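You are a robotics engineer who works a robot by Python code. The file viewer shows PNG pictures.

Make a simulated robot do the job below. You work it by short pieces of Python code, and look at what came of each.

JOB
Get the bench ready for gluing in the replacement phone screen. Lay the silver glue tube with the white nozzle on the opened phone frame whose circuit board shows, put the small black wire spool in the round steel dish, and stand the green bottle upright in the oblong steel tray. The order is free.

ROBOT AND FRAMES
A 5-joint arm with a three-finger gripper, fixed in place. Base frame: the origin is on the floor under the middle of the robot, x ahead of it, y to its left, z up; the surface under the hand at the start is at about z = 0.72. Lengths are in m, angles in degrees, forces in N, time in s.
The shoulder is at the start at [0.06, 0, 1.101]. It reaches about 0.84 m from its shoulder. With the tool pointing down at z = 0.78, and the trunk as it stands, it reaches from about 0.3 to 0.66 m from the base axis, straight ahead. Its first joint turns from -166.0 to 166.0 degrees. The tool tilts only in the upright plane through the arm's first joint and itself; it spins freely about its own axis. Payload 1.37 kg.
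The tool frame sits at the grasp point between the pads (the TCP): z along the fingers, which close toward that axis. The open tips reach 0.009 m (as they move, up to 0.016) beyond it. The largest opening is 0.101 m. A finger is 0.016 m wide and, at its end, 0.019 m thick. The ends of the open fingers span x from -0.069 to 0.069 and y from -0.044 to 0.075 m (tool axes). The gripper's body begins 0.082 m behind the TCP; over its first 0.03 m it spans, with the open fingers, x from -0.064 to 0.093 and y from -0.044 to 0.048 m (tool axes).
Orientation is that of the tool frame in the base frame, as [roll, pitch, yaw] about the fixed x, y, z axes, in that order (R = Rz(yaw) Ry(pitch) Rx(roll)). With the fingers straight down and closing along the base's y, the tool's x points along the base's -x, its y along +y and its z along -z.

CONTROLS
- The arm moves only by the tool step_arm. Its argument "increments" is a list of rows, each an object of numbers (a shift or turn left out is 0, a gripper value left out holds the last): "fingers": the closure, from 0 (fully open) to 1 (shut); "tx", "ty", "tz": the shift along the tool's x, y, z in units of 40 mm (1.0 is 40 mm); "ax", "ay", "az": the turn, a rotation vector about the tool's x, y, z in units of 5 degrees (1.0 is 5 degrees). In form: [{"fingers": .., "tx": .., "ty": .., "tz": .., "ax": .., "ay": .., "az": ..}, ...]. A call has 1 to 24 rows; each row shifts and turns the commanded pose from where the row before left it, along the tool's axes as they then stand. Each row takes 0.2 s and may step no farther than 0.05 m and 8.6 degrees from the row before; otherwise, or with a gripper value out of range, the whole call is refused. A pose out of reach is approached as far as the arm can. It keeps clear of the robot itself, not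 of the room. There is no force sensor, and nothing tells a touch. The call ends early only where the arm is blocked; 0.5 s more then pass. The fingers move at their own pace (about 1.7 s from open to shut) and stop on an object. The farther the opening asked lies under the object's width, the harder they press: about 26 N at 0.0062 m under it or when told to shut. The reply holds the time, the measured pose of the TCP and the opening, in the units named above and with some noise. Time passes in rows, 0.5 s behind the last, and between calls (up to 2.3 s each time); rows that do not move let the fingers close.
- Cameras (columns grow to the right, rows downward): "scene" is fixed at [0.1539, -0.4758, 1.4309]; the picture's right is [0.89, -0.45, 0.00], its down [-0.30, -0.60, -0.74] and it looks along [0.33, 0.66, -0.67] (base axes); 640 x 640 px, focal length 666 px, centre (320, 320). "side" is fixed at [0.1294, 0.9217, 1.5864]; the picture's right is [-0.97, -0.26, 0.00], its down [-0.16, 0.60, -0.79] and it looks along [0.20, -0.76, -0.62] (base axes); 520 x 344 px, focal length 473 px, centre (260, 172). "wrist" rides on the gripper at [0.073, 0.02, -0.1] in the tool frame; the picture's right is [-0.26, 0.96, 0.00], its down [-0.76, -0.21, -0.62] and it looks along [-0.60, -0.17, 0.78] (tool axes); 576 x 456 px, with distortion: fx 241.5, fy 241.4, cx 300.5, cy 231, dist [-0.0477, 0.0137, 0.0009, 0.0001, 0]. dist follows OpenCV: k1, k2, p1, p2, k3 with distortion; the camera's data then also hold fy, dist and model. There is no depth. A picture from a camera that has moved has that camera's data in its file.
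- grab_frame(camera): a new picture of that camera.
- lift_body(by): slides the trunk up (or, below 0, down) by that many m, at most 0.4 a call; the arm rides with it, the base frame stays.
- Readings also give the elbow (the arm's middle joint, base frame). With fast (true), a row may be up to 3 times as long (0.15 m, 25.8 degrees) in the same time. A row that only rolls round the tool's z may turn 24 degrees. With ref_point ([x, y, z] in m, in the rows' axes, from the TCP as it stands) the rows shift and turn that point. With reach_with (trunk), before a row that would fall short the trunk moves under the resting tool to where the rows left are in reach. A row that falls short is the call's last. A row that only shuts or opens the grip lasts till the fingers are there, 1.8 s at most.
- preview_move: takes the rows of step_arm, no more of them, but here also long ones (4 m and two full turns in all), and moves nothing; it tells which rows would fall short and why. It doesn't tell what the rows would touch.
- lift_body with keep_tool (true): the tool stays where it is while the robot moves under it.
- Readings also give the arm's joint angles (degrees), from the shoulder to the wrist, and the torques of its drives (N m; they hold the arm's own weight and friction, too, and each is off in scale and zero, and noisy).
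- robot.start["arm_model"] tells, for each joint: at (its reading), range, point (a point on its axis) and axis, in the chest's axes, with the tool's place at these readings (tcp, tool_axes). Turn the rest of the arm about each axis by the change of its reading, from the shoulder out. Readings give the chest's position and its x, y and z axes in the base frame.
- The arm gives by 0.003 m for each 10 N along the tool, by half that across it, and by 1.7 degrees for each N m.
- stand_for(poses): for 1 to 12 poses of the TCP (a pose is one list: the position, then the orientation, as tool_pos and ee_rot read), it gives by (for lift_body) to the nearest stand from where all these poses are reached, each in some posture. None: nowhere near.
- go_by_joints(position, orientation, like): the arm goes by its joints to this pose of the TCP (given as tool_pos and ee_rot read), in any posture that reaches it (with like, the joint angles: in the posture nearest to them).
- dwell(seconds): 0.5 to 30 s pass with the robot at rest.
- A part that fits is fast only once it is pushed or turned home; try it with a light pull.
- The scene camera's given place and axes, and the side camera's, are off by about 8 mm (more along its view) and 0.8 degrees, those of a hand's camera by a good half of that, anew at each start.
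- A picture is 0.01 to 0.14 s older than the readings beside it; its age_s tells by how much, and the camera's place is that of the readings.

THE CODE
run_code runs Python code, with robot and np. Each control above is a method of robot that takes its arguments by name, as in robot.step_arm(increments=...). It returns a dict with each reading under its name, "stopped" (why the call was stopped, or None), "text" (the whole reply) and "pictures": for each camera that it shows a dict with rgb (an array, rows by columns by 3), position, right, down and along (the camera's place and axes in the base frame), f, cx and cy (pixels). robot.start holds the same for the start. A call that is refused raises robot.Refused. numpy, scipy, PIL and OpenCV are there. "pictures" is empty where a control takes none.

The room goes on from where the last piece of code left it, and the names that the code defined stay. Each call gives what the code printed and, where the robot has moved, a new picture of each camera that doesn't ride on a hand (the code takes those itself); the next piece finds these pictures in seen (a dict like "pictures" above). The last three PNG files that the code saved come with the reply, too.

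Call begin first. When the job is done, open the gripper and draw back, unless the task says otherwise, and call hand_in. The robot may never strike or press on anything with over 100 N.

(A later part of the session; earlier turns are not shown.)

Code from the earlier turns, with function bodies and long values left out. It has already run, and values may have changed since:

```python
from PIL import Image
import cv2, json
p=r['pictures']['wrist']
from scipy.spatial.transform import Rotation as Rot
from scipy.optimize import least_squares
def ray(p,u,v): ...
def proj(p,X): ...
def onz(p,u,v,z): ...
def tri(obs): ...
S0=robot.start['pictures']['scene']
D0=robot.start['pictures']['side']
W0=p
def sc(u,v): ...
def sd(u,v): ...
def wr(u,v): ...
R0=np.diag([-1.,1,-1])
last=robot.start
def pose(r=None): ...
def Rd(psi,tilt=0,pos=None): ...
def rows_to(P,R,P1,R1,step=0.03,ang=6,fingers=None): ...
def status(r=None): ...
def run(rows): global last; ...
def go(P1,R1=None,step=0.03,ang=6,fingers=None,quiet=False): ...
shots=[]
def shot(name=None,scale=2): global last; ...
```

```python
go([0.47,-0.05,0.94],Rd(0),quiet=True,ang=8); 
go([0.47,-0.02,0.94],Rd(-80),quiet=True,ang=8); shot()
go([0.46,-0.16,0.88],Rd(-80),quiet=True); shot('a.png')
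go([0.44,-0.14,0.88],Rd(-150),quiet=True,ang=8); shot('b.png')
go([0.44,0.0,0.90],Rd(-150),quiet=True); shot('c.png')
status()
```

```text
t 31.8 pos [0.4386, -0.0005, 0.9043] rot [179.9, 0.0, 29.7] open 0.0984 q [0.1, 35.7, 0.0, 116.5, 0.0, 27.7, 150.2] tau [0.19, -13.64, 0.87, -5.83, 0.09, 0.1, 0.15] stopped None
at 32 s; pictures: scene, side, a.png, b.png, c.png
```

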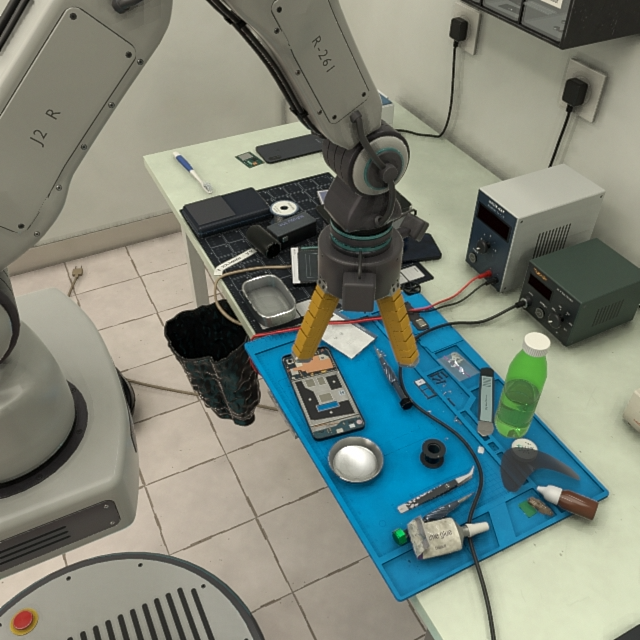

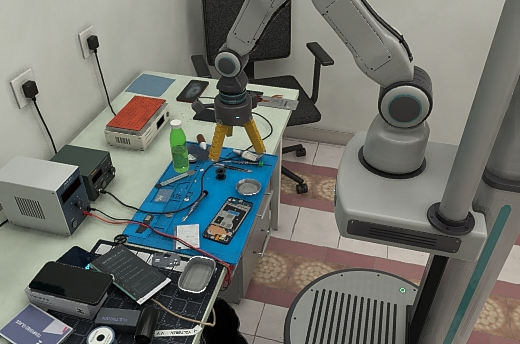

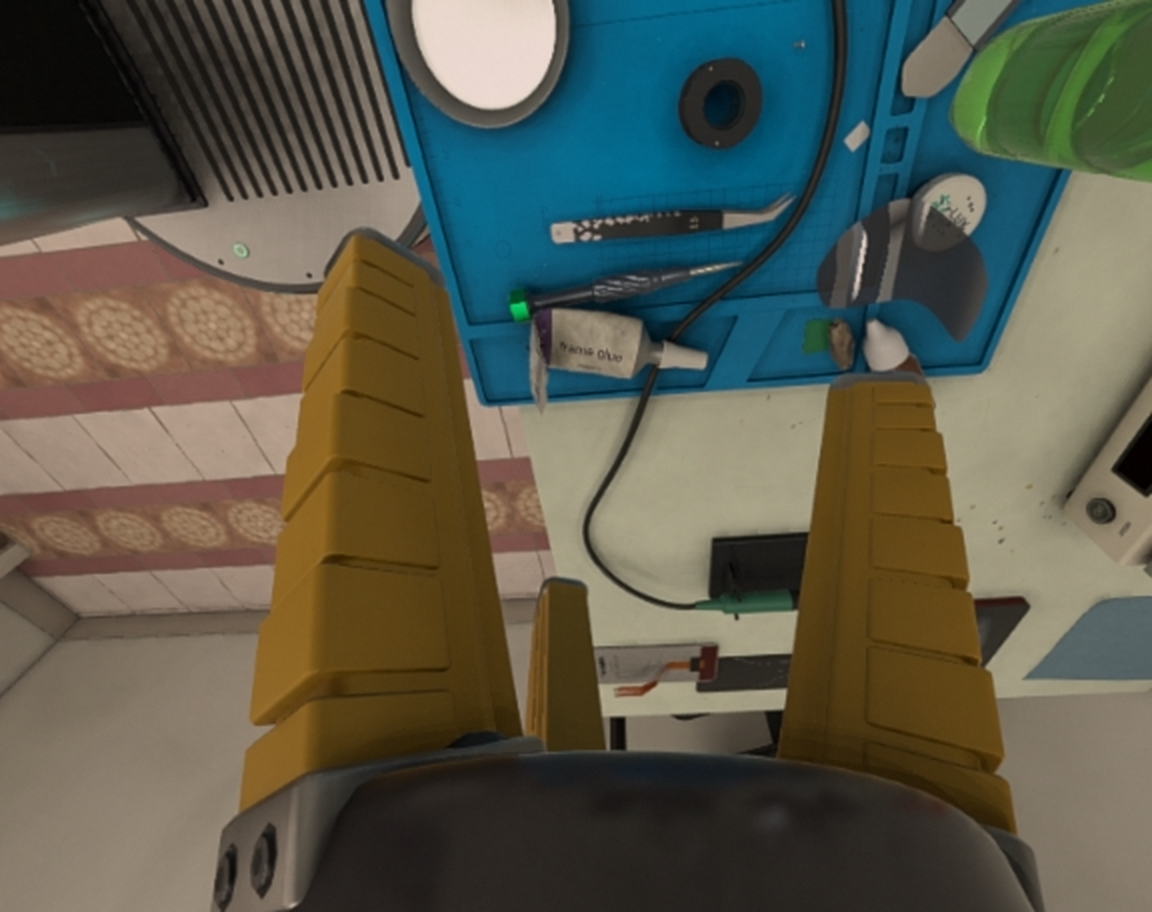

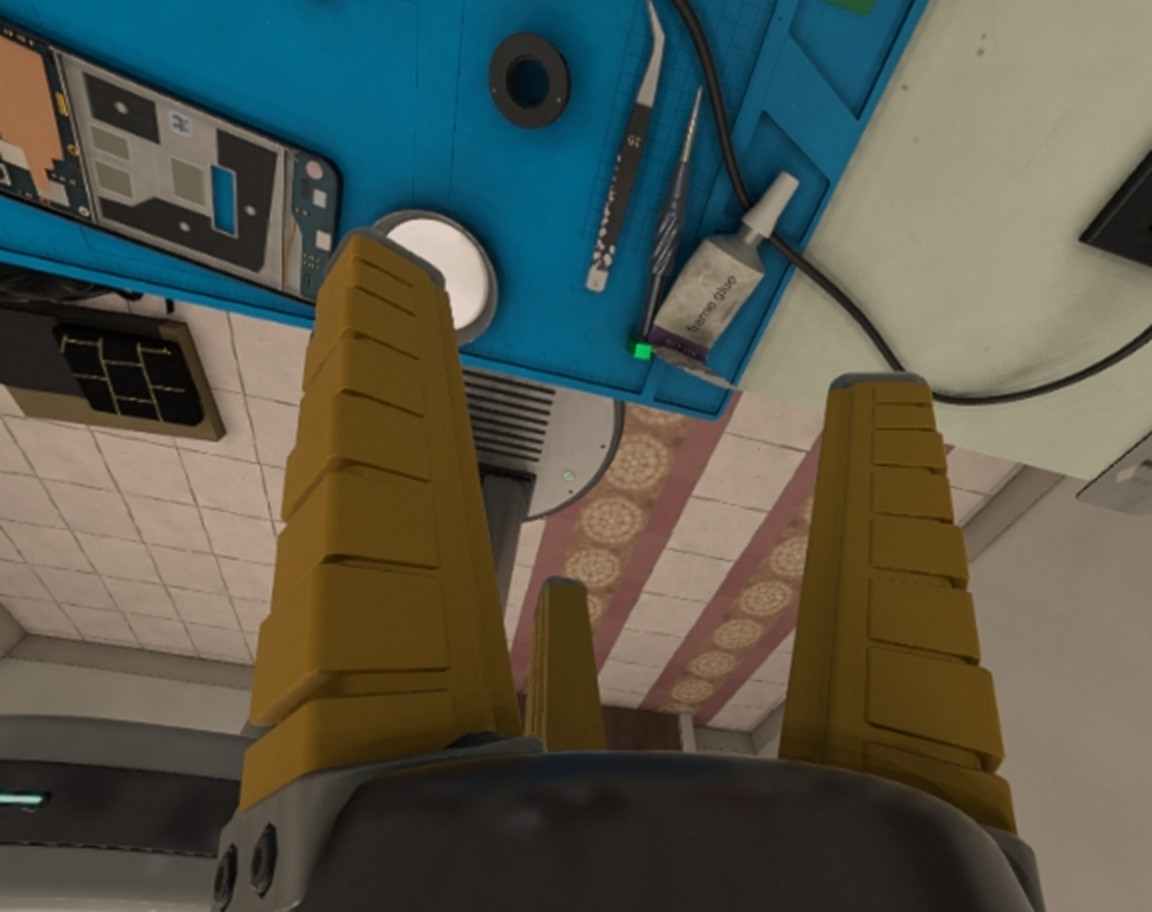

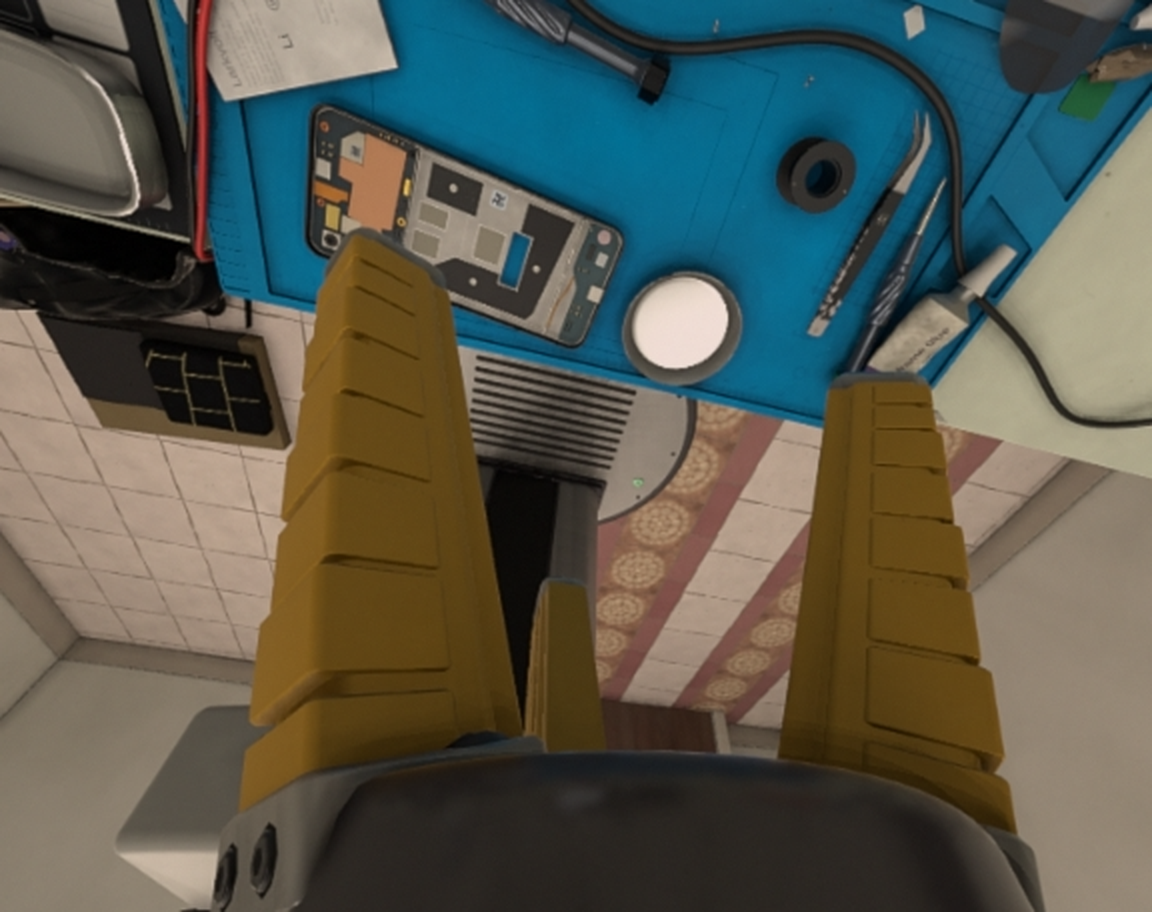

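```python
for s in shots: print(s['tp'],np.round(Rot.from_matrix(s['tR']).as_euler('xyz',degrees=True),1), s['tR'].T@(s['position']-s['tp']), s['age_s'])
# finger mask
mask=np.full((456,576),255,np.uint8)
for poly in ([(360,215),(460,275),(490,500),(535,720),(530,570),(595,570),(615,740),(770,745),(815,365),(935,362),(985,590),(1030,820),(1060,912),(200,912),(225,800),(242,640),(305,270)],):
    cv2.fillPoly(mask,[np.array(poly)//2],0)
def ortho(p,z,x0,x1,y0,y1,res,m=None):
    # picture: up = +x, left = +y
    xs=np.arange(x1,x0,-res);ys=np.arange(y1,y0,-res)
    X,Y=np.meshgrid(xs,ys,indexing='ij');P=np.stack([X.ravel(),Y.ravel(),np.full(X.size,z)],1)
    Q=P-np.array(p['position']);c=np.stack([Q@p['right'],Q@p['down'],Q@p['along']],1)
    x=c[:,0]/c[:,2];y=c[:,1]/c[:,2];bad=(c[:,2]<0.01)|(x*x+y*y>3.5)
    if 'dist' in p:
        k1,k2,p1,p2,k3=p['dist'];r2=x*x+y*y;g=1+k1*r2+k2*r2*r2
        x,y=x*g+2*p1*x*y+p2*(r2+2*x*x),y*g+p1*(r2+2*y*y)+2*p2*x*y
    u=(x*p['f']+p['cx']);v=(y*p.get('fy',p['f'])+p['cy']);u[bad]=-99
    u=u.reshape(X.shape).astype('f4');v=v.reshape(X.shape).astype('f4')
    im=cv2.remap(p['rgb'],u,v,cv2.INTER_CUBIC)
    mm=cv2.remap(m if m is not None else np.full(p['rgb'].shape[:2],255,np.uint8),u,v,cv2.INTER_NEAREST)
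    return im,mm
sift=cv2.SIFT_create(contrastThreshold=0.02)
def feats(p,m):
    res=0.0008
    im,mm=ortho(p,0.725,0.36,0.70,-0.26,0.42,res,m)
    mm=cv2.erode(mm,np.ones((9,9),np.uint8))
    k,d=sift.detectAndCompute(cv2.cvtColor(im,cv2.COLOR_RGB2GRAY),mm)
    W=np.array([[0.70-(q.pt[1]-.25)*res,0.42-(q.pt[0]-.25)*res,0.725] for q in k])
    return W,proj(p,W),d,np.array([q.size for q in k])
F=[feats(s,mask) for s in shots]+[feats(S0,None),feats(D0,None)]
pairs=[]
for i in range(len(F)):
    for j in range(i+1,len(F)):
        ms=cv2.BFMatcher().knnMatch(F[i][2],F[j][2],k=2)
        for a,b in ms:
            if a.distance<0.7*b.distance and np.linalg.norm(F[i][0][a.queryIdx]-F[j][0][a.trainIdx])<0.022 and F[i][3][a.queryIdx]<14:
                pairs.append((i,j,F[i][1][a.queryIdx],F[j][1][a.trainIdx]))
print(len(pairs))
import collections
print(collections.Counter([q[0] for q in pairs]+[q[1] for q in pairs]))
```

```text
[0.4832 0.0037 1.0128] [180.   0. 180.] [ 0.0712  0.0204 -0.0998] 0.013
[ 0.5012 -0.1015  0.9794] [180.   0. 180.] [ 0.072   0.0213 -0.1   ] 0.027
[ 0.4697 -0.1999  0.9289] [180.   0. 180.] [ 0.0731  0.0202 -0.099 ] 0.04
[ 0.4802 -0.029   0.8994] [180.   0. 180.] [ 0.0742  0.0204 -0.1006] 0.045
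[0.4602 0.1026 0.9228] [-179.9    0.  -180. ] [ 0.0737  0.0193 -0.0993] 0.032
[0.4593 0.2569 0.9184] [-179.9    0.  -180. ] [ 0.0742  0.0221 -0.0999] 0.022
[0.4503 0.2217 0.9319] [-179.9    0.  -120.2] [ 0.0735  0.0197 -0.0992] 0.045
[0.4689 0.0288 0.9283] [180.    0.  -89.9] [ 0.072   0.0193 -0.1002] 0.033
[ 0.4734 -0.1308  0.8987] [180.    0.  -89.9] [ 0.0728  0.0185 -0.1014] 0.039
[ 0.47   -0.0212  0.9385] [-179.8    0.    99.9] [ 0.0735  0.0194 -0.1002] 0.019
[ 0.4616 -0.1612  0.8822] [-179.9    0.   100. ] [ 0.0743  0.0223 -0.0992] 0.04
[ 0.4391 -0.1394  0.8767] [180.    0.   30.3] [ 0.0736  0.0188 -0.1006] 0.013
[ 0.4386 -0.0005  0.9043] [179.9   0.   29.7] [ 0.0746  0.0202 -0.1001] 0.017
6941
Counter({0: 1591, 3: 1399, 1: 1383, 4: 1345, 13: 1241, 7: 1149, 6: 932, 8: 770, 9: 770, 2: 732, 12: 703, 11: 631, 5: 528, 14: 361, 10: 347})
at 32 s; pictures: none, as the robot has not moved
```

```python
rs=[robot.dwell(seconds=0.5) for i in range(8)]
A=np.array([r['tool_pos']+r['ee_rot'] for r in rs]);print(A)
last=rs[-1]
cams=shots+[S0,D0];NS=len(shots)
def camR(p): return np.stack([p['right'],p['down'],p['along']],1)
def nrm(p,uv):
    uv=np.array(uv,float).reshape(-1,1,2)
    if 'dist' in p:
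        K=np.array([[p['f'],0,p['cx']],[0,p['fy'],p['cy']],[0,0,1.]])
        xy=cv2.undistortPoints(uv,K,np.array(p['dist']))[:,0]
    else: xy=(uv[:,0]-[p['cx'],p['cy']])/p['f']
    return np.c_[xy,np.ones(len(xy))]
I=np.array([q[0] for q in pairs]);J=np.array([q[1] for q in pairs])
NA=np.array([nrm(cams[q[0]],q[2])[0] for q in pairs]);NB=np.array([nrm(cams[q[1]],q[3])[0] for q in pairs])
HR=Rot.from_matrix([s['tR'].T@camR(s) for s in shots]).mean().as_matrix()
HP=np.mean([s['tR'].T@(s['position']-s['tp']) for s in shots],0)
print(HP,HR)
def build(x):
    Ps=[];Rs=[]
    dR=Rot.from_rotvec(x[3:6]).as_matrix()
    for i,c in enumerate(cams):
        e=x[6+6*i:12+6*i];E=Rot.from_rotvec(e[3:]).as_matrix()
        if i<NS:
            pos=(c['position']+c['tp']+c['tR']@HP)/2
            Rm=Rot.from_matrix([camR(c),c['tR']@HR]).mean().as_matrix()
            Ps.append(pos+c['tR']@x[:3]+e[:3]);Rs.append(E@Rm@dR)
        else:
            Ps.append(c['position']+e[:3]);Rs.append(E@Rot.from_matrix(camR(c)).as_matrix())
    return np.array(Ps),np.array(Rs)
sig=np.r_[[.005]*3,[.009]*3,np.tile([.0008]*3+[.0015]*3,NS),np.tile([.01]*3+[.014]*3,2)]
fo=np.array([c['f'] for c in cams])
def epi(x,pts=False):
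    Ps,Rs=build(x)
    a=np.einsum('nij,nj->ni',Rs[I],NA);b=np.einsum('nij,nj->ni',Rs[J],NB)
    a/=np.linalg.norm(a,axis=1)[:,None];b/=np.linalg.norm(b,axis=1)[:,None]
    t=Ps[J]-Ps[I];n=np.cross(a,b);nn=np.linalg.norm(n,axis=1)
    la=np.einsum('ni,ni->n',np.cross(t,b),n)/nn**2;lb=np.einsum('ni,ni->n',np.cross(t,a),n)/nn**2
    d=np.einsum('ni,ni->n',t,n)/nn
    r=d/np.sqrt((la/fo[I])**2+(lb/fo[J])**2)
    if pts: return r,(Ps[I]+a*la[:,None]+Ps[J]+b*lb[:,None])/2,nn
    return r
def res(x):
    r=epi(x)/0.3
    r=np.sign(r)*np.sqrt(np.log1p(r*r))*0.6
    return np.r_[r,x/sig]
x=np.zeros(len(sig))
print(np.median(abs(epi(x))))
x=least_squares(lambda x:np.r_[np.tanh(epi(x)/3)*3,x/sig],x,x_scale=sig,max_nfev=15).x
x=least_squares(res,x,x_scale=sig,max_nfev=25).x
r,X,nn=epi(x,True);print(np.median(abs(r)))
print('hand',x[:3],np.degrees(x[3:6]))
print(np.c_[x[6:].reshape(-1,6)[:,:3]*1000,np.degrees(x[6:].reshape(-1,6)[:,3:])].round(2))
g=(abs(r)<0.5)&(nn>0.3)
print(np.histogram(X[g,2],np.arange(0.71,0.76,0.002)))
```

```text
[[  0.4386  -0.0006   0.9042 179.9      0.      29.7   ]
 [  0.4386  -0.0006   0.9042 179.9     -0.1     29.7   ]
 [  0.4386  -0.0006   0.9042 179.9     -0.1     29.7   ]
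 [  0.4386  -0.0006   0.9042 179.9     -0.1     29.7   ]
 [  0.4386  -0.0006   0.9042 179.9     -0.1     29.7   ]
 [  0.4386  -0.0006   0.9042 179.9     -0.1     29.7   ]
 [  0.4386  -0.0006   0.9042 179.9     -0.1     29.7   ]
 [  0.4386  -0.0006   0.9042 179.9     -0.1     29.7   ]]
[ 0.0733  0.0201 -0.1   ] [[-0.2645 -0.7561 -0.5987]
 [ 0.9644 -0.2072 -0.1644]
 [ 0.0003 -0.6208  0.7839]]
1.8993396092936823
0.10338230895511213
hand [ 0.0067 -0.0002  0.0007] [ 0.2671 -0.215  -0.2628]
[[ 0.02  0.33 -0.14  0.03  0.    0.03]
 [ 0.03  0.07  0.02 -0.04 -0.05  0.01]
 [-0.07 -0.31  0.48  0.   -0.02 -0.02]
 [ 0.48  0.03  0.3   0.02 -0.05 -0.03]
 [-0.3  -0.39 -0.22  0.01  0.05  0.  ]
 [-0.03 -0.11  0.26  0.01 -0.01 -0.02]
 [-0.06 -0.17 -0.11 -0.03  0.01  0.03]
 [-0.23 -0.02  0.15 -0.02  0.02  0.01]
 [-0.01  0.63  0.03  0.02  0.02  0.04]
 [ 0.29  0.07  0.47 -0.02 -0.02  0.02]
 [-0.74  0.2  -0.99  0.01  0.06 -0.  ]
 [ 0.42 -0.47  0.57  0.   -0.01 -0.03]
 [ 0.21  0.16 -0.84  0.04 -0.02 -0.04]
 [-5.95 -7.38  6.46 -0.19 -0.23 -0.12]
 [ 2.09  5.68 -3.71 -0.08  0.23 -0.18]]
(array([   1,    3,    6,  117,  509, 1218, 1083,  564,  193,   60,   24,
         17,   21,   42,   20,   11,    5,    0,    0,    1,    0,    0,
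          0,    0,    0]), array([0.71 , 0.712, 0.714, 0.716, 0.718, 0.72 , 0.722, 0.724, 0.726,
       0.728, 0.73 , 0.732, 0.734, 0.736, 0.738, 0.74 , 0.742, 0.744,
       0.746, 0.748, 0.75 , 0.752, 0.754, 0.756, 0.758, 0.76 ]))
at 36 s; pictures: scene, side
```

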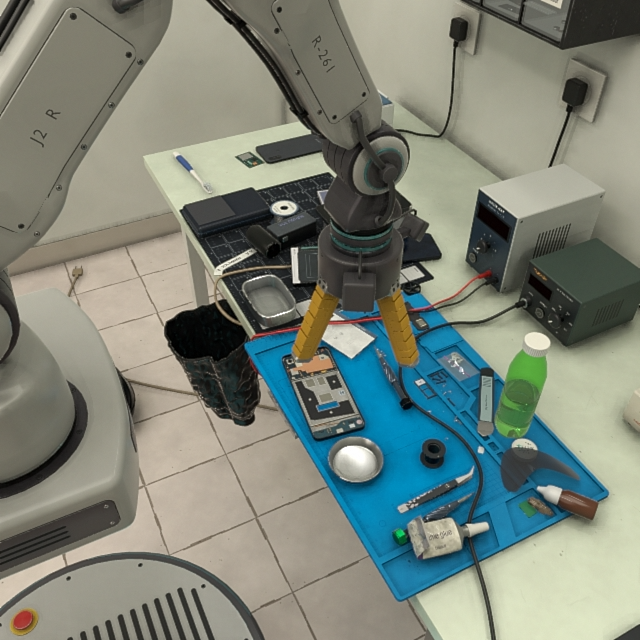

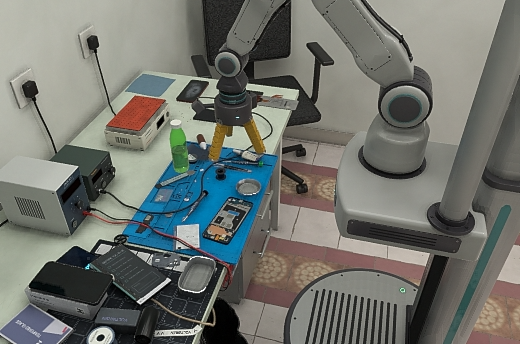

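```python
go([0.46,-0.02,0.93],Rd(0),ang=8,quiet=True)
for P_,psi,t,nm in [([0.47,-0.05,0.92],0,-30,'a.png'),([0.46,-0.16,0.86],0,-30,'b.png'),([0.45,0.0,0.90],0,25,None),([0.45,0.0,0.90],-90,25,None),([0.46,-0.02,0.92],-90,-25,'c.png')]:
    go(P_,Rd(psi,t,P_),ang=7); shot(nm)
```

```text
t 41.6 pos [0.4689, -0.0502, 0.9208] rot [175.9, -29.7, -178.8] open 0.0984 q [7.1, 56.3, 0.0, 71.7, 0.0, 81.7, -7.2] tau [-0.27, -18.66, 0.95, -6.49, 0.09, 0.97, 0.19] stopped None
  err 0.0014 0.14
t 43.6 pos [0.4615, -0.1625, 0.8587] rot [167.7, -27.9, -176.9] open 0.0984 q [22.0, 66.8, 0.0, 62.3, 0.0, 81.0, -22.1] tau [-0.32, -19.58, 0.93, -6.62, 0.1, 1.06, 0.21] stopped None
  err 0.0032 0.30
t 44.8 pos [0.4596, -0.1523, 0.8617] rot [169.8, -24.7, -177.4] open 0.0984 q [20.8, 62.7, 0.0, 70.0, 0.0, 73.9, -21.1] tau [0.45, -18.39, 0.9, -7.13, 0.12, 1.15, 0.13] stopped None
  err 0.1573 50.73
t 45.8 pos [0.4606, -0.1505, 0.8621] rot [170.5, -24.4, -178.8] open 0.0984 q [20.6, 62.1, 0.0, 71.0, 0.0, 73.1, -19.8] tau [-0.05, -18.74, 1.05, -6.24, 0.09, 0.91, 0.19] stopped None
  err 0.1556 97.82
t 50.2 pos [0.4586, -0.0231, 0.921] rot [-154.8, -1.4, 89.5] open 0.0984 q [3.3, 50.5, 0.0, 82.8, 0.0, 71.8, 86.8] tau [-0.36, -17.84, 0.95, -6.35, 0.12, 0.82, 0.21] stopped None
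  err 0.0035 0.37
at 51 s; pictures: scene, side, a.png, b.png, c.png
```

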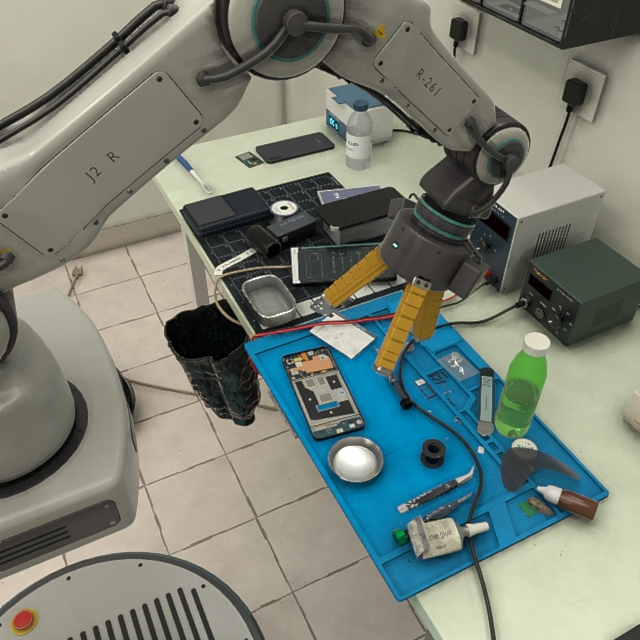

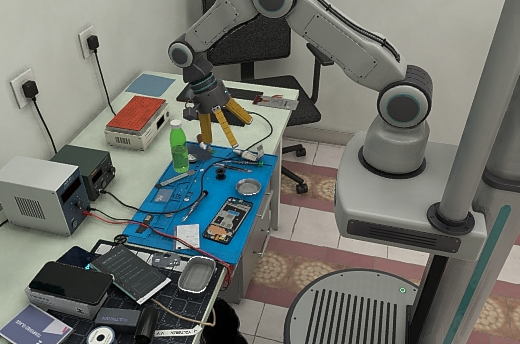

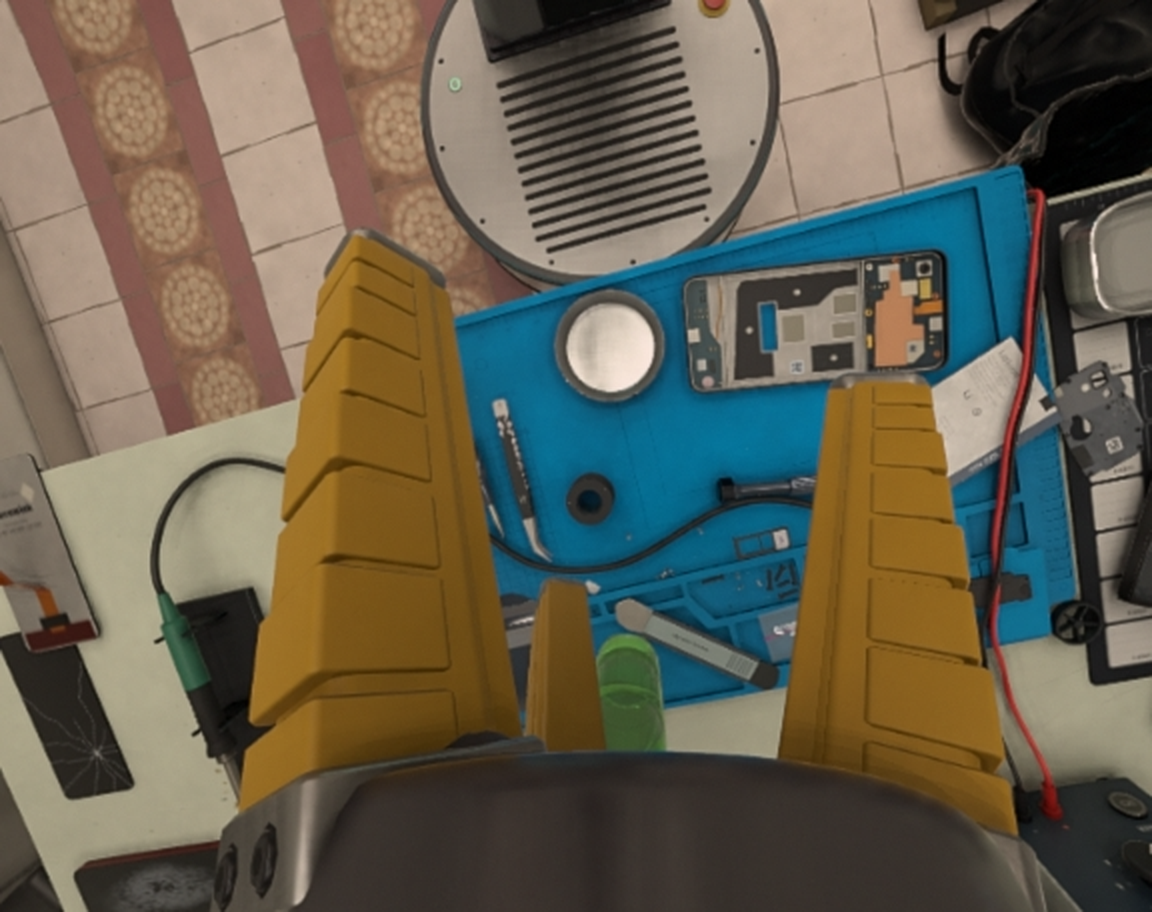

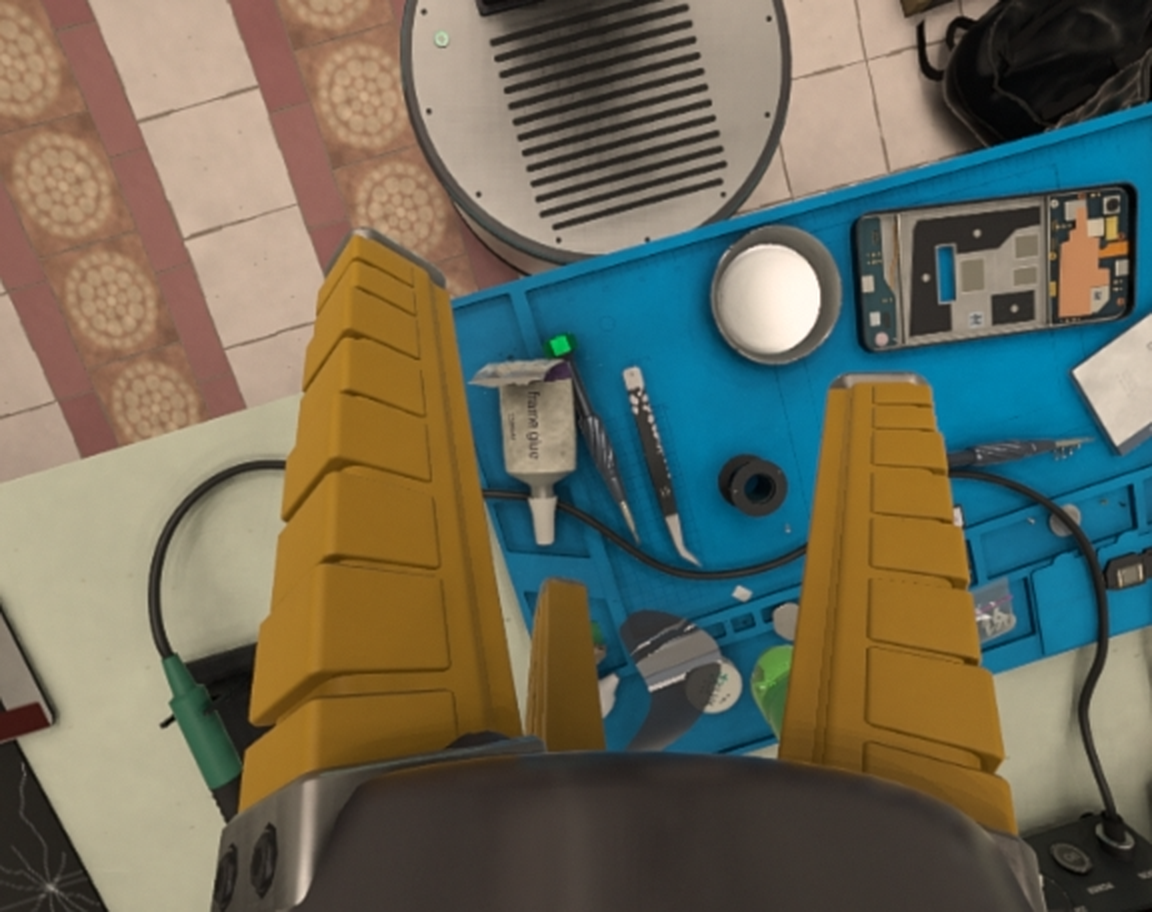

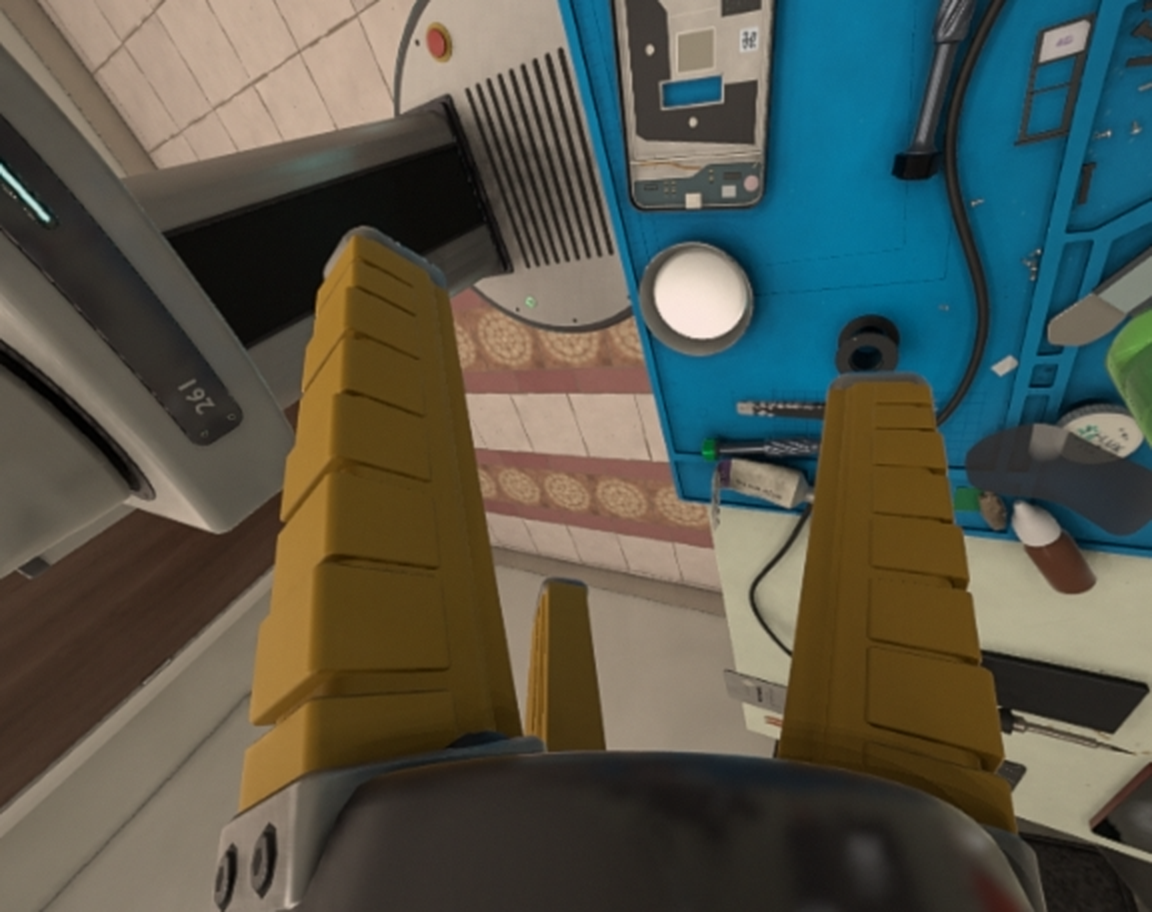

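```python
def decomp(P,R):
    a=np.arctan2(P[1],P[0]-0.06);rad=np.array([np.cos(a),np.sin(a),0])
    t=np.degrees(np.arctan2(R[:,2]@rad,-R[2,2]))
    ax=np.array([np.sin(a),-np.cos(a),0])
    Rz=Rot.from_rotvec(-ax*np.radians(t)).as_matrix()@R@R0
    return np.degrees(np.arctan2(Rz[1,0],Rz[0,0])),t
CP,CR=pose(); CPSI,CT=decomp(CP,CR)
def plan(P1,psi,tilt,step,ang,fingers=None):
    n=int(max(1,np.ceil(np.linalg.norm(P1-CP)/step),np.ceil(np.hypot(psi-CPSI,tilt-CT)/ang)))
    rows=[];P,R=CP,CR
    for i in range(1,n+1):
        s=i/n;Pn=CP+(P1-CP)*s;Rn=Rd(CPSI+(psi-CPSI)*s,CT+(tilt-CT)*s,Pn)
        rows+=rows_to(P,R,Pn,Rn,0.049,8.5,fingers);P,R=Pn,Rn
    return rows,R
def mv(P1=None,psi=None,tilt=None,step=0.03,ang=7,fingers=None,quiet=False,d=None):
    global CP,CR,CPSI,CT
    P1=CP.copy() if P1 is None else np.array(P1,float)
    if d is not None:P1=P1+np.array(d)
    psi=CPSI if psi is None else psi;tilt=CT if tilt is None else tilt
    rows,R1=plan(P1,psi,tilt,step,ang,fingers)
    ok=run(rows)
    P,R=pose();e=P-P1;ea=np.degrees(Rot.from_matrix(R@R1.T).as_rotvec())
    if not quiet: print('pos',P,'err mm',(e*1000).round(1),'deg',ea.round(1),'open',last['opening'],'tau',last['joint torques'])
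    if not ok or np.linalg.norm(e)>0.01 or np.linalg.norm(ea)>3:
        CP,CR=P,R;CPSI,CT=decomp(P,R);print(last['text']);raise RuntimeError('move fell short')
    CP,CR,CPSI,CT=P1,R1,psi,tilt
    return e
print(CPSI,CT)
mv([0.46,0.0,0.92],-90,25);shot()
mv([0.44,0.02,0.89],0,25);shot()
mv([0.46,0.0,0.91],80,-25);shot()
mv([0.46,0.1,0.91],0,-10);shot()
mv([0.45,0.27,0.88],0,-20);shot('a.png')
mv([0.45,0.0,0.92],0,0);shot()
```

```text
-90.07949321228031 -25.23630097515945
pos [0.4604 0.0014 0.9194] err mm [ 0.4  1.4 -0.6] deg [ 0.  -0.   0.1] open 0.0984 tau [0.27, -12.68, 1.01, -4.9, 0.13, -0.85, 0.14]
pos [0.4398 0.0209 0.8902] err mm [-0.2  0.9  0.2] deg [-0. -0.  0.] open 0.0984 tau [0.22, -12.51, 0.87, -3.42, 0.09, -0.76, 0.13]
pos [0.4583 0.0007 0.9095] err mm [-1.7  0.7 -0.5] deg [-0.1 -0.1 -0. ] open 0.0984 tau [-0.01, -17.48, 0.93, -6.11, 0.12, 0.82, 0.2]
pos [0.4598 0.1012 0.9083] err mm [-0.2  1.2 -1.7] deg [-0.1  0.   0.1] open 0.0984 tau [0.34, -16.49, 0.95, -6.14, 0.12, 0.38, 0.13]
pos [0.4513 0.272  0.8777] err mm [ 1.3  2.  -2.3] deg [-0.1 -0.  -0.3] open 0.0984 tau [0.44, -19.9, 0.86, -6.91, 0.08, 0.66, 0.13]
pos [0.4514 0.0016 0.9171] err mm [ 1.4  1.6 -2.9] deg [-0.  -0.1 -0.2] open 0.0984 tau [0.23, -13.66, 0.94, -6.51, 0.1, 0.23, 0.16]
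at 71 s; pictures: scene, side, a.png
```

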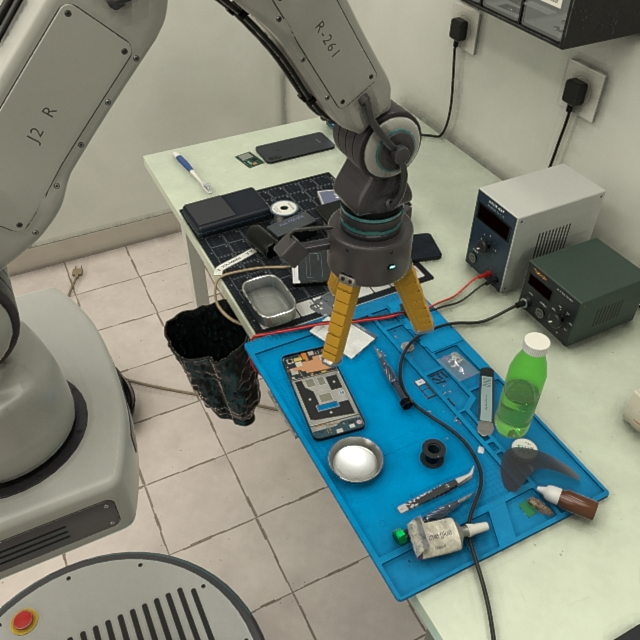

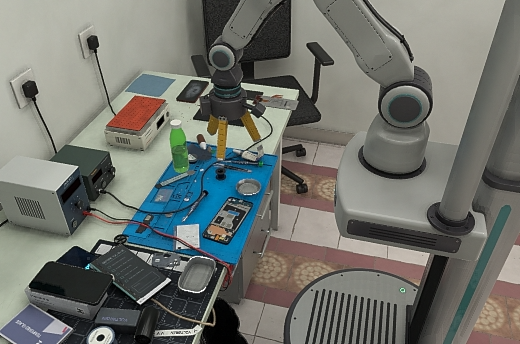

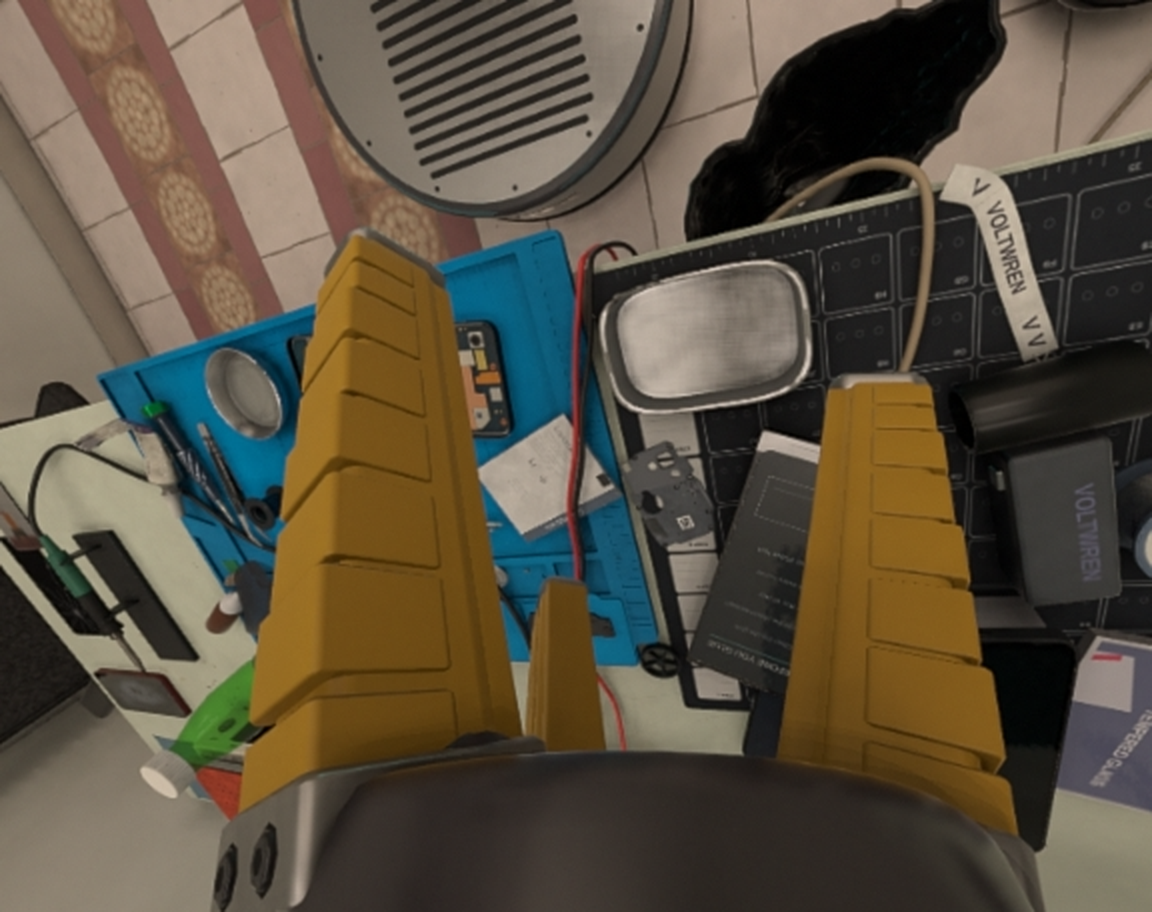

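```python
F=[feats(s,mask) for s in shots]+[feats(S0,None),feats(D0,None)]
pairs=[]
for i in range(len(F)):
    for j in range(i+1,len(F)):
        ms=cv2.BFMatcher().knnMatch(F[i][2],F[j][2],k=2);L=[]
        for a,b in ms:
            if a.distance<0.7*b.distance and np.linalg.norm(F[i][0][a.queryIdx]-F[j][0][a.trainIdx])<0.022 and F[i][3][a.queryIdx]<14:
                L.append((i,j,F[i][1][a.queryIdx],F[j][1][a.trainIdx]))
        if np.linalg.norm((shots+[S0,D0])[i]['position']-(shots+[S0,D0])[j]['position'])>0.03:
            pairs+=[L[k] for k in np.random.permutation(len(L))[:50]]
cams=shots+[S0,D0];NS=len(shots)
I=np.array([q[0] for q in pairs]);J=np.array([q[1] for q in pairs])
NA=np.array([nrm(cams[q[0]],q[2])[0] for q in pairs]);NB=np.array([nrm(cams[q[1]],q[3])[0] for q in pairs])
sig=np.r_[[.005]*3,[.009]*3,np.tile([.0006]*3+[.001]*3,NS),np.tile([.01]*3+[.014]*3,2)]
fo=np.array([c['f'] for c in cams])
xo=x.copy();x=np.zeros(len(sig));x[:6]=xo[:6];x[-12:]=xo[-12:]
import time;t0=time.time()
x=least_squares(lambda x:np.r_[np.tanh(epi(x)/2)*2,x/sig],x,x_scale=sig,max_nfev=6).x
x=least_squares(res,x,x_scale=sig,max_nfev=12).x
r,X,nn=epi(x,True);print(len(pairs),np.median(abs(r)),time.time()-t0)
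print('hand',x[:3],np.degrees(x[3:6]))
print(np.c_[x[6:].reshape(-1,6)[:,:3]*1000,np.degrees(x[6:].reshape(-1,6)[:,3:])].round(2))
g=(abs(r)<0.5)&(nn>0.3)
print(np.histogram(X[g,2],np.arange(0.71,0.76,0.002)))
Ps,Rs=build(x)
def withpose(p,P,R):
    q=dict(p);q['position']=P;q['right'],q['down'],q['along']=R.T;return q
CC=[withpose(c,P,R) for c,P,R in zip(cams,Ps,Rs)]
XH=x[:6].copy()
def fixw(c):
    pos=(c['position']+c['tp']+c['tR']@HP)/2
    Rm=Rot.from_matrix([camR(c),c['tR']@HR]).mean().as_matrix()
    return withpose(c,pos+c['tR']@XH[:3],Rm@Rot.from_rotvec(XH[3:6]).as_matrix())
SP,SR,DP,DR=Ps[-2],Rs[-2],Ps[-1],Rs[-1]
def scene(): return withpose(robot.grab_frame(camera='scene')['pictures']['scene'],SP,SR)
def side(): return withpose(robot.grab_frame(camera='side')['pictures']['side'],DP,DR)
def omap(p,z,x0,x1,y0,y1,res,grid=0.02):
    im,_=ortho(p,z,x0,x1,y0,y1,res);im=im.copy();ov=im.copy()
    for xx in np.arange(np.ceil(x0/grid)*grid,x1,grid):
        v=int(round((x1-xx)/res));cv2.line(ov,(0,v),(im.shape[1],v),(255,255,0),1)
    for yy in np.arange(np.ceil(y0/grid)*grid,y1,grid):
        u=int(round((y1-yy)/res));cv2.line(ov,(u,0),(u,im.shape[0]),(255,255,0),1)
    im=cv2.addWeighted(im,.75,ov,.25,0)
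    for xx in np.arange(np.ceil(x0/grid)*grid,x1,grid):
        cv2.putText(im,'%.2f'%xx,(2,int(round((x1-xx)/res))-2),0,0.4,(255,255,0),1)
    for yy in np.arange(np.ceil(y0/grid)*grid,y1,grid):
        cv2.putText(im,'%.2f'%yy,(int(round((y1-yy)/res))+2,12),0,0.4,(255,255,0),1)
    return im
def save(im,n): Image.fromarray(im).save(n)
ims=[ortho(c,0.72,0.36,0.72,-0.26,0.36,0.0005,mask) for c in CC[:NS]]
st=np.stack([np.where(m[...,None]>0,i.astype('f4'),np.nan) for i,m in ims])
med=np.nan_to_num(np.nanmedian(st,0)).astype('u1');save(med,'a.png')
save(omap(CC[8],0.73,0.38,0.58,-0.26,-0.04,0.0002),'b.png')
save(omap(CC[14],0.73,0.38,0.58,-0.26,-0.04,0.0002),'c.png')
```

```text
13009 0.10586612514942692 20.314390659332275
hand [ 0.0067 -0.0003 -0.0032] [ 0.2804 -0.2349 -0.2105]
[[-0.08  0.43 -0.03  0.03  0.    0.02]
 [-0.    0.1  -0.01 -0.03 -0.03 -0.  ]
 [-0.34 -0.18  0.45 -0.   -0.02 -0.02]
 [ 0.49  0.18  0.29  0.01 -0.03 -0.02]
 [-0.41 -0.18 -0.2   0.01  0.03  0.01]
 [ 0.1   0.12  0.33  0.01 -0.01 -0.01]
 [-0.01 -0.05  0.06 -0.02  0.01  0.03]
 [-0.37  0.03  0.16 -0.02  0.01  0.02]
 [-0.35  0.76 -0.01  0.02  0.01  0.03]
 [ 0.24  0.11  0.48 -0.01 -0.02  0.02]
 [-0.98  0.26 -1.02  0.01  0.05 -0.  ]
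 [ 0.23 -0.39  0.53 -0.   -0.   -0.03]
 [ 0.18  0.22 -0.92  0.04 -0.   -0.04]
 [ 0.41  0.02 -0.13 -0.   -0.01  0.05]
 [ 0.12 -0.21 -0.38  0.01  0.03 -0.05]
 [ 0.09  0.01 -0.59 -0.03  0.02 -0.01]
 [-0.21  0.13 -0.04 -0.    0.01 -0.01]
 [ 0.36  0.08  0.66 -0.01 -0.02 -0.01]
 [-0.06 -0.12 -0.02 -0.03  0.01  0.02]
 [ 0.84  0.4  -0.65  0.02 -0.04 -0.01]
 [ 0.1  -0.87  0.18 -0.03  0.01  0.02]
 [ 0.26  0.02  0.47  0.04 -0.   -0.03]
 [-0.26 -0.45 -0.18 -0.03  0.01 -0.  ]
 [-0.34 -0.42  0.53 -0.02 -0.02  0.08]
 [-7.07 -7.05 10.3  -0.2  -0.27 -0.17]
 [ 2.84  6.71  0.34 -0.1   0.25 -0.22]]
(array([   0,    4,    3,    2,   21,  297, 1028, 3187, 2586,  933,  270,
         71,   29,   32,   37,   52,   25,   18,    6,    0,    0,    2,
          0,    0,    0]), array([0.71 , 0.712, 0.714, 0.716, 0.718, 0.72 , 0.722, 0.724, 0.726,
       0.728, 0.73 , 0.732, 0.734, 0.736, 0.738, 0.74 , 0.742, 0.744,
       0.746, 0.748, 0.75 , 0.752, 0.754, 0.756, 0.758, 0.76 ]))
at 71 s; pictures: a.png, b.png, c.png
```

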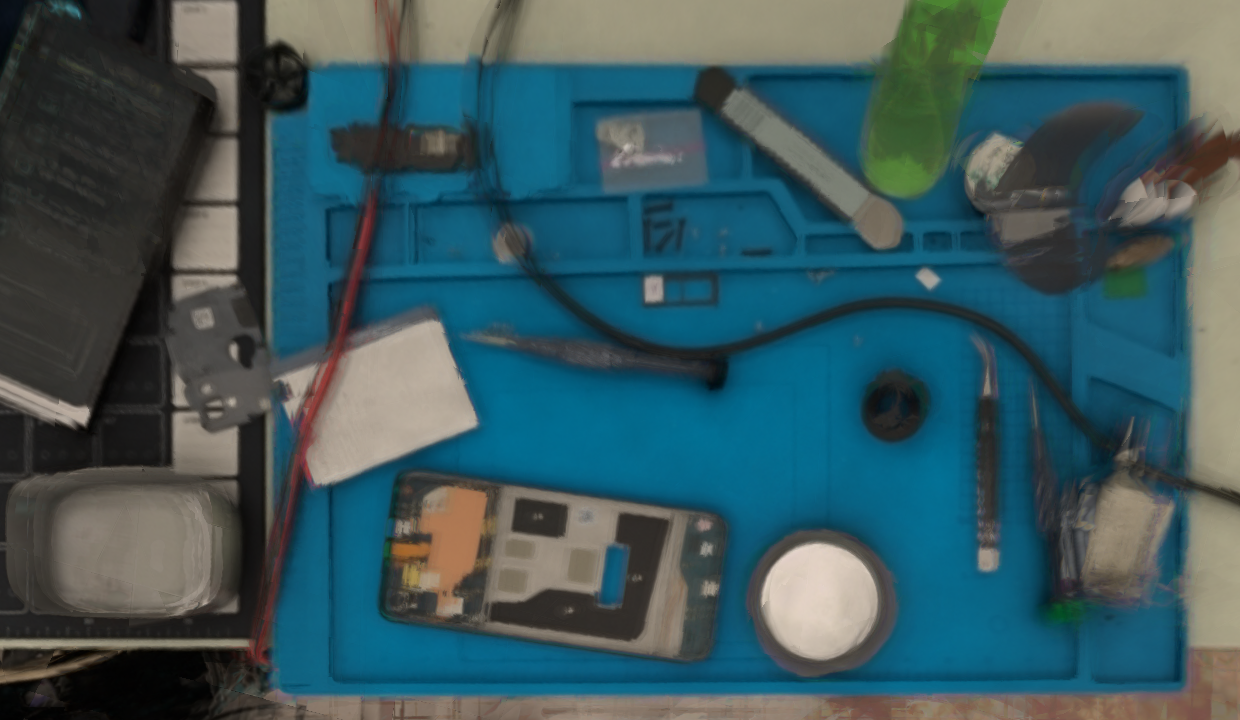

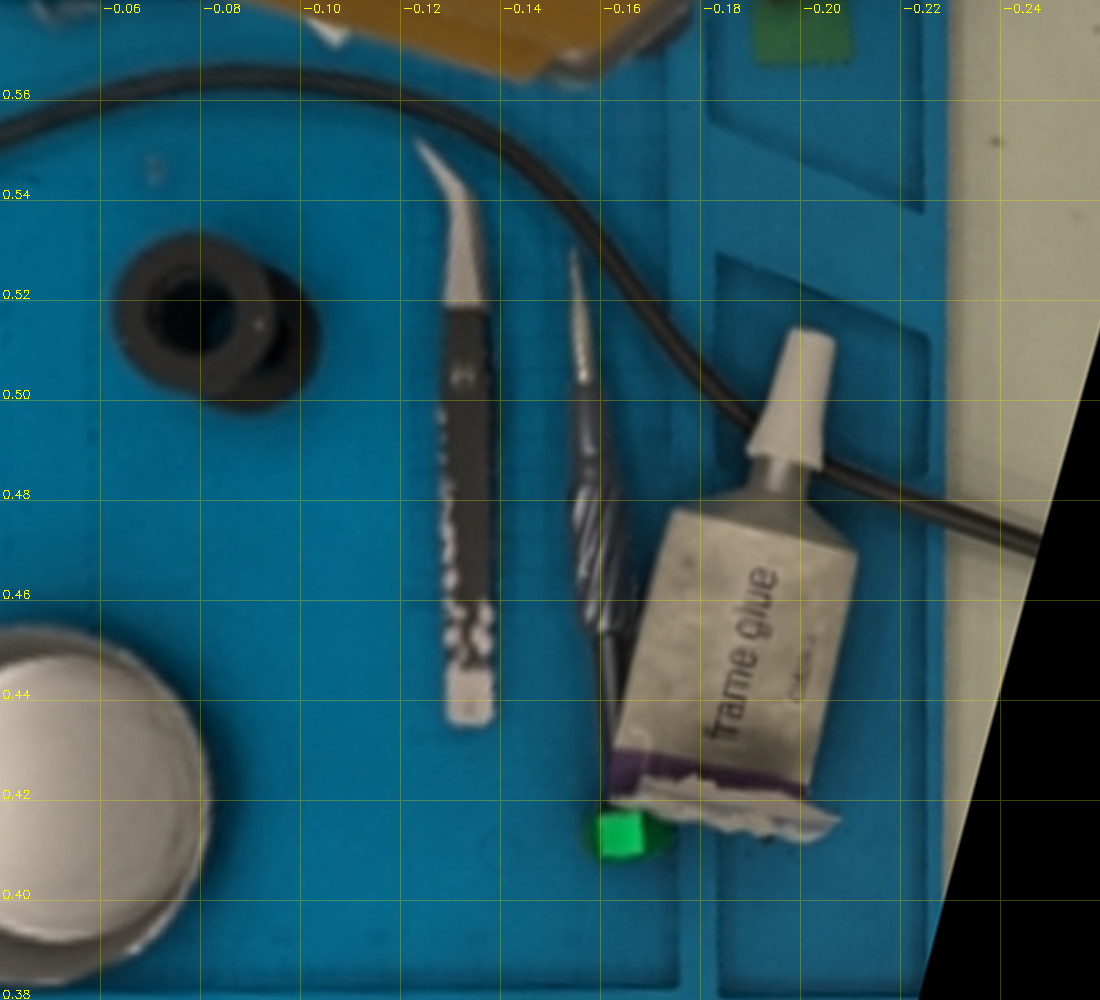

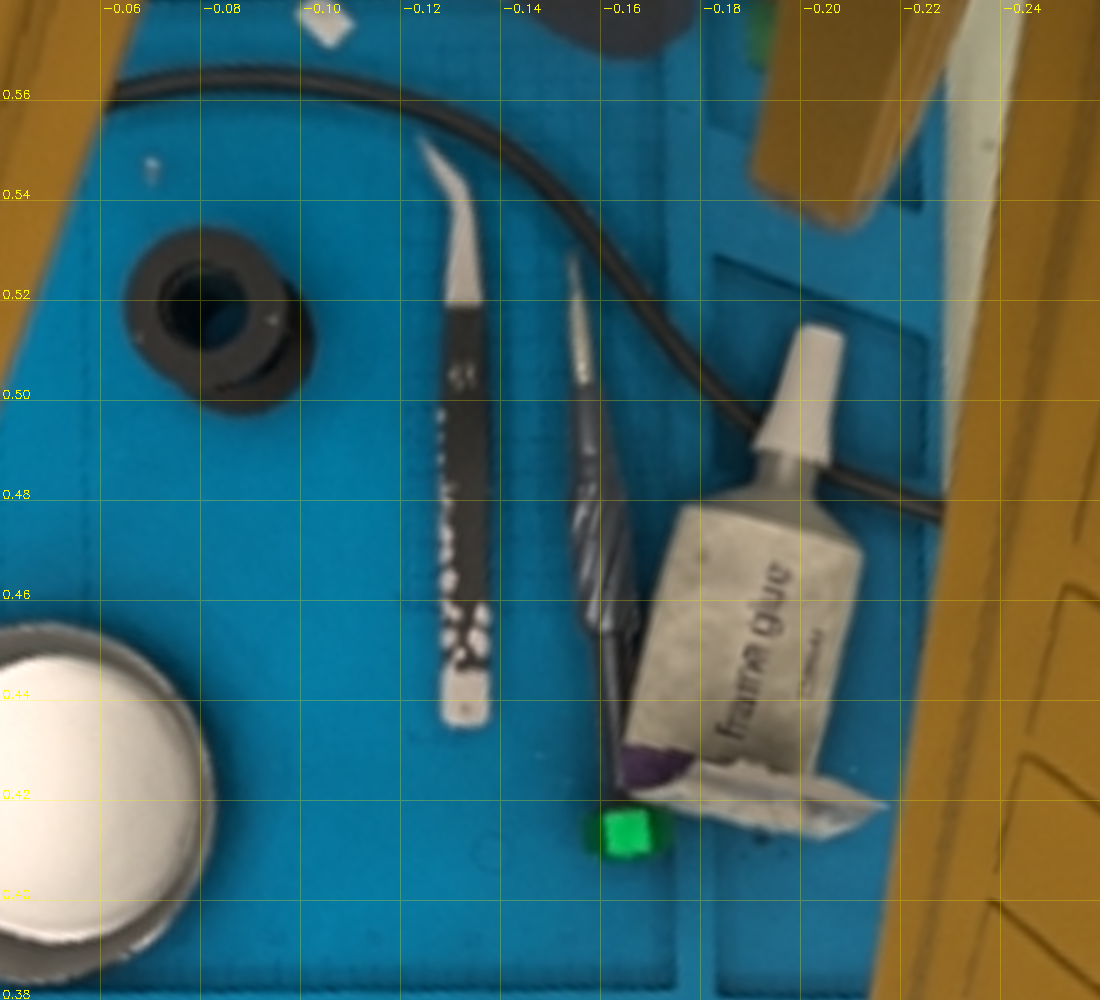

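```python
def grip(f,n=2):
    global last
    last=robot.step_arm(increments=[{'fingers':f}]+[{}]*n)
    return last['opening']
mv([0.40,-0.05,0.93],-25,0)
fs=[];tiles=[];wt=[]
for f in [0,0.25,0.4,0.55,0.7,0.85,1.0]:
    o=grip(f,3);w=fixw(shot());shots.pop();s=scene();d=side();fs.append((f,o,w,s,d));print(f,o,last['tool_pos'])
    u,v=proj(s,pose()[0]+[0,0,0.04])[0].astype(int)
    tiles.append(cv2.resize(s['rgb'][v-80:v+80,u-80:u+80],(400,400),interpolation=cv2.INTER_CUBIC))
    wt.append(w['rgb'])
tiles.append(tiles[0]*0)
save(np.vstack([np.hstack(tiles[:4]),np.hstack(tiles[4:])]),'a.png')
save(np.vstack([np.hstack(wt[1:4]),np.hstack(wt[4:])]),'b.png')
```

```text
pos [ 0.4025 -0.0486  0.9297] err mm [ 2.5  1.4 -0.3] deg [-0.  -0.3 -0.4] open 0.0984 tau [0.51, -12.86, 1.0, -5.3, 0.1, 0.13, 0.12]
0 0.0984 [0.4025, -0.0486, 0.9295]
0.25 0.0744 [0.4024, -0.0481, 0.9294]
0.4 0.059 [0.4027, -0.0489, 0.9294]
0.55 0.0446 [0.4026, -0.0484, 0.9294]
0.7 0.03 [0.4021, -0.0488, 0.9294]
0.85 0.0148 [0.4028, -0.0487, 0.9294]
1.0 0.0 [0.4023, -0.0485, 0.9294]
at 85 s; pictures: scene, side, a.png, b.png
```

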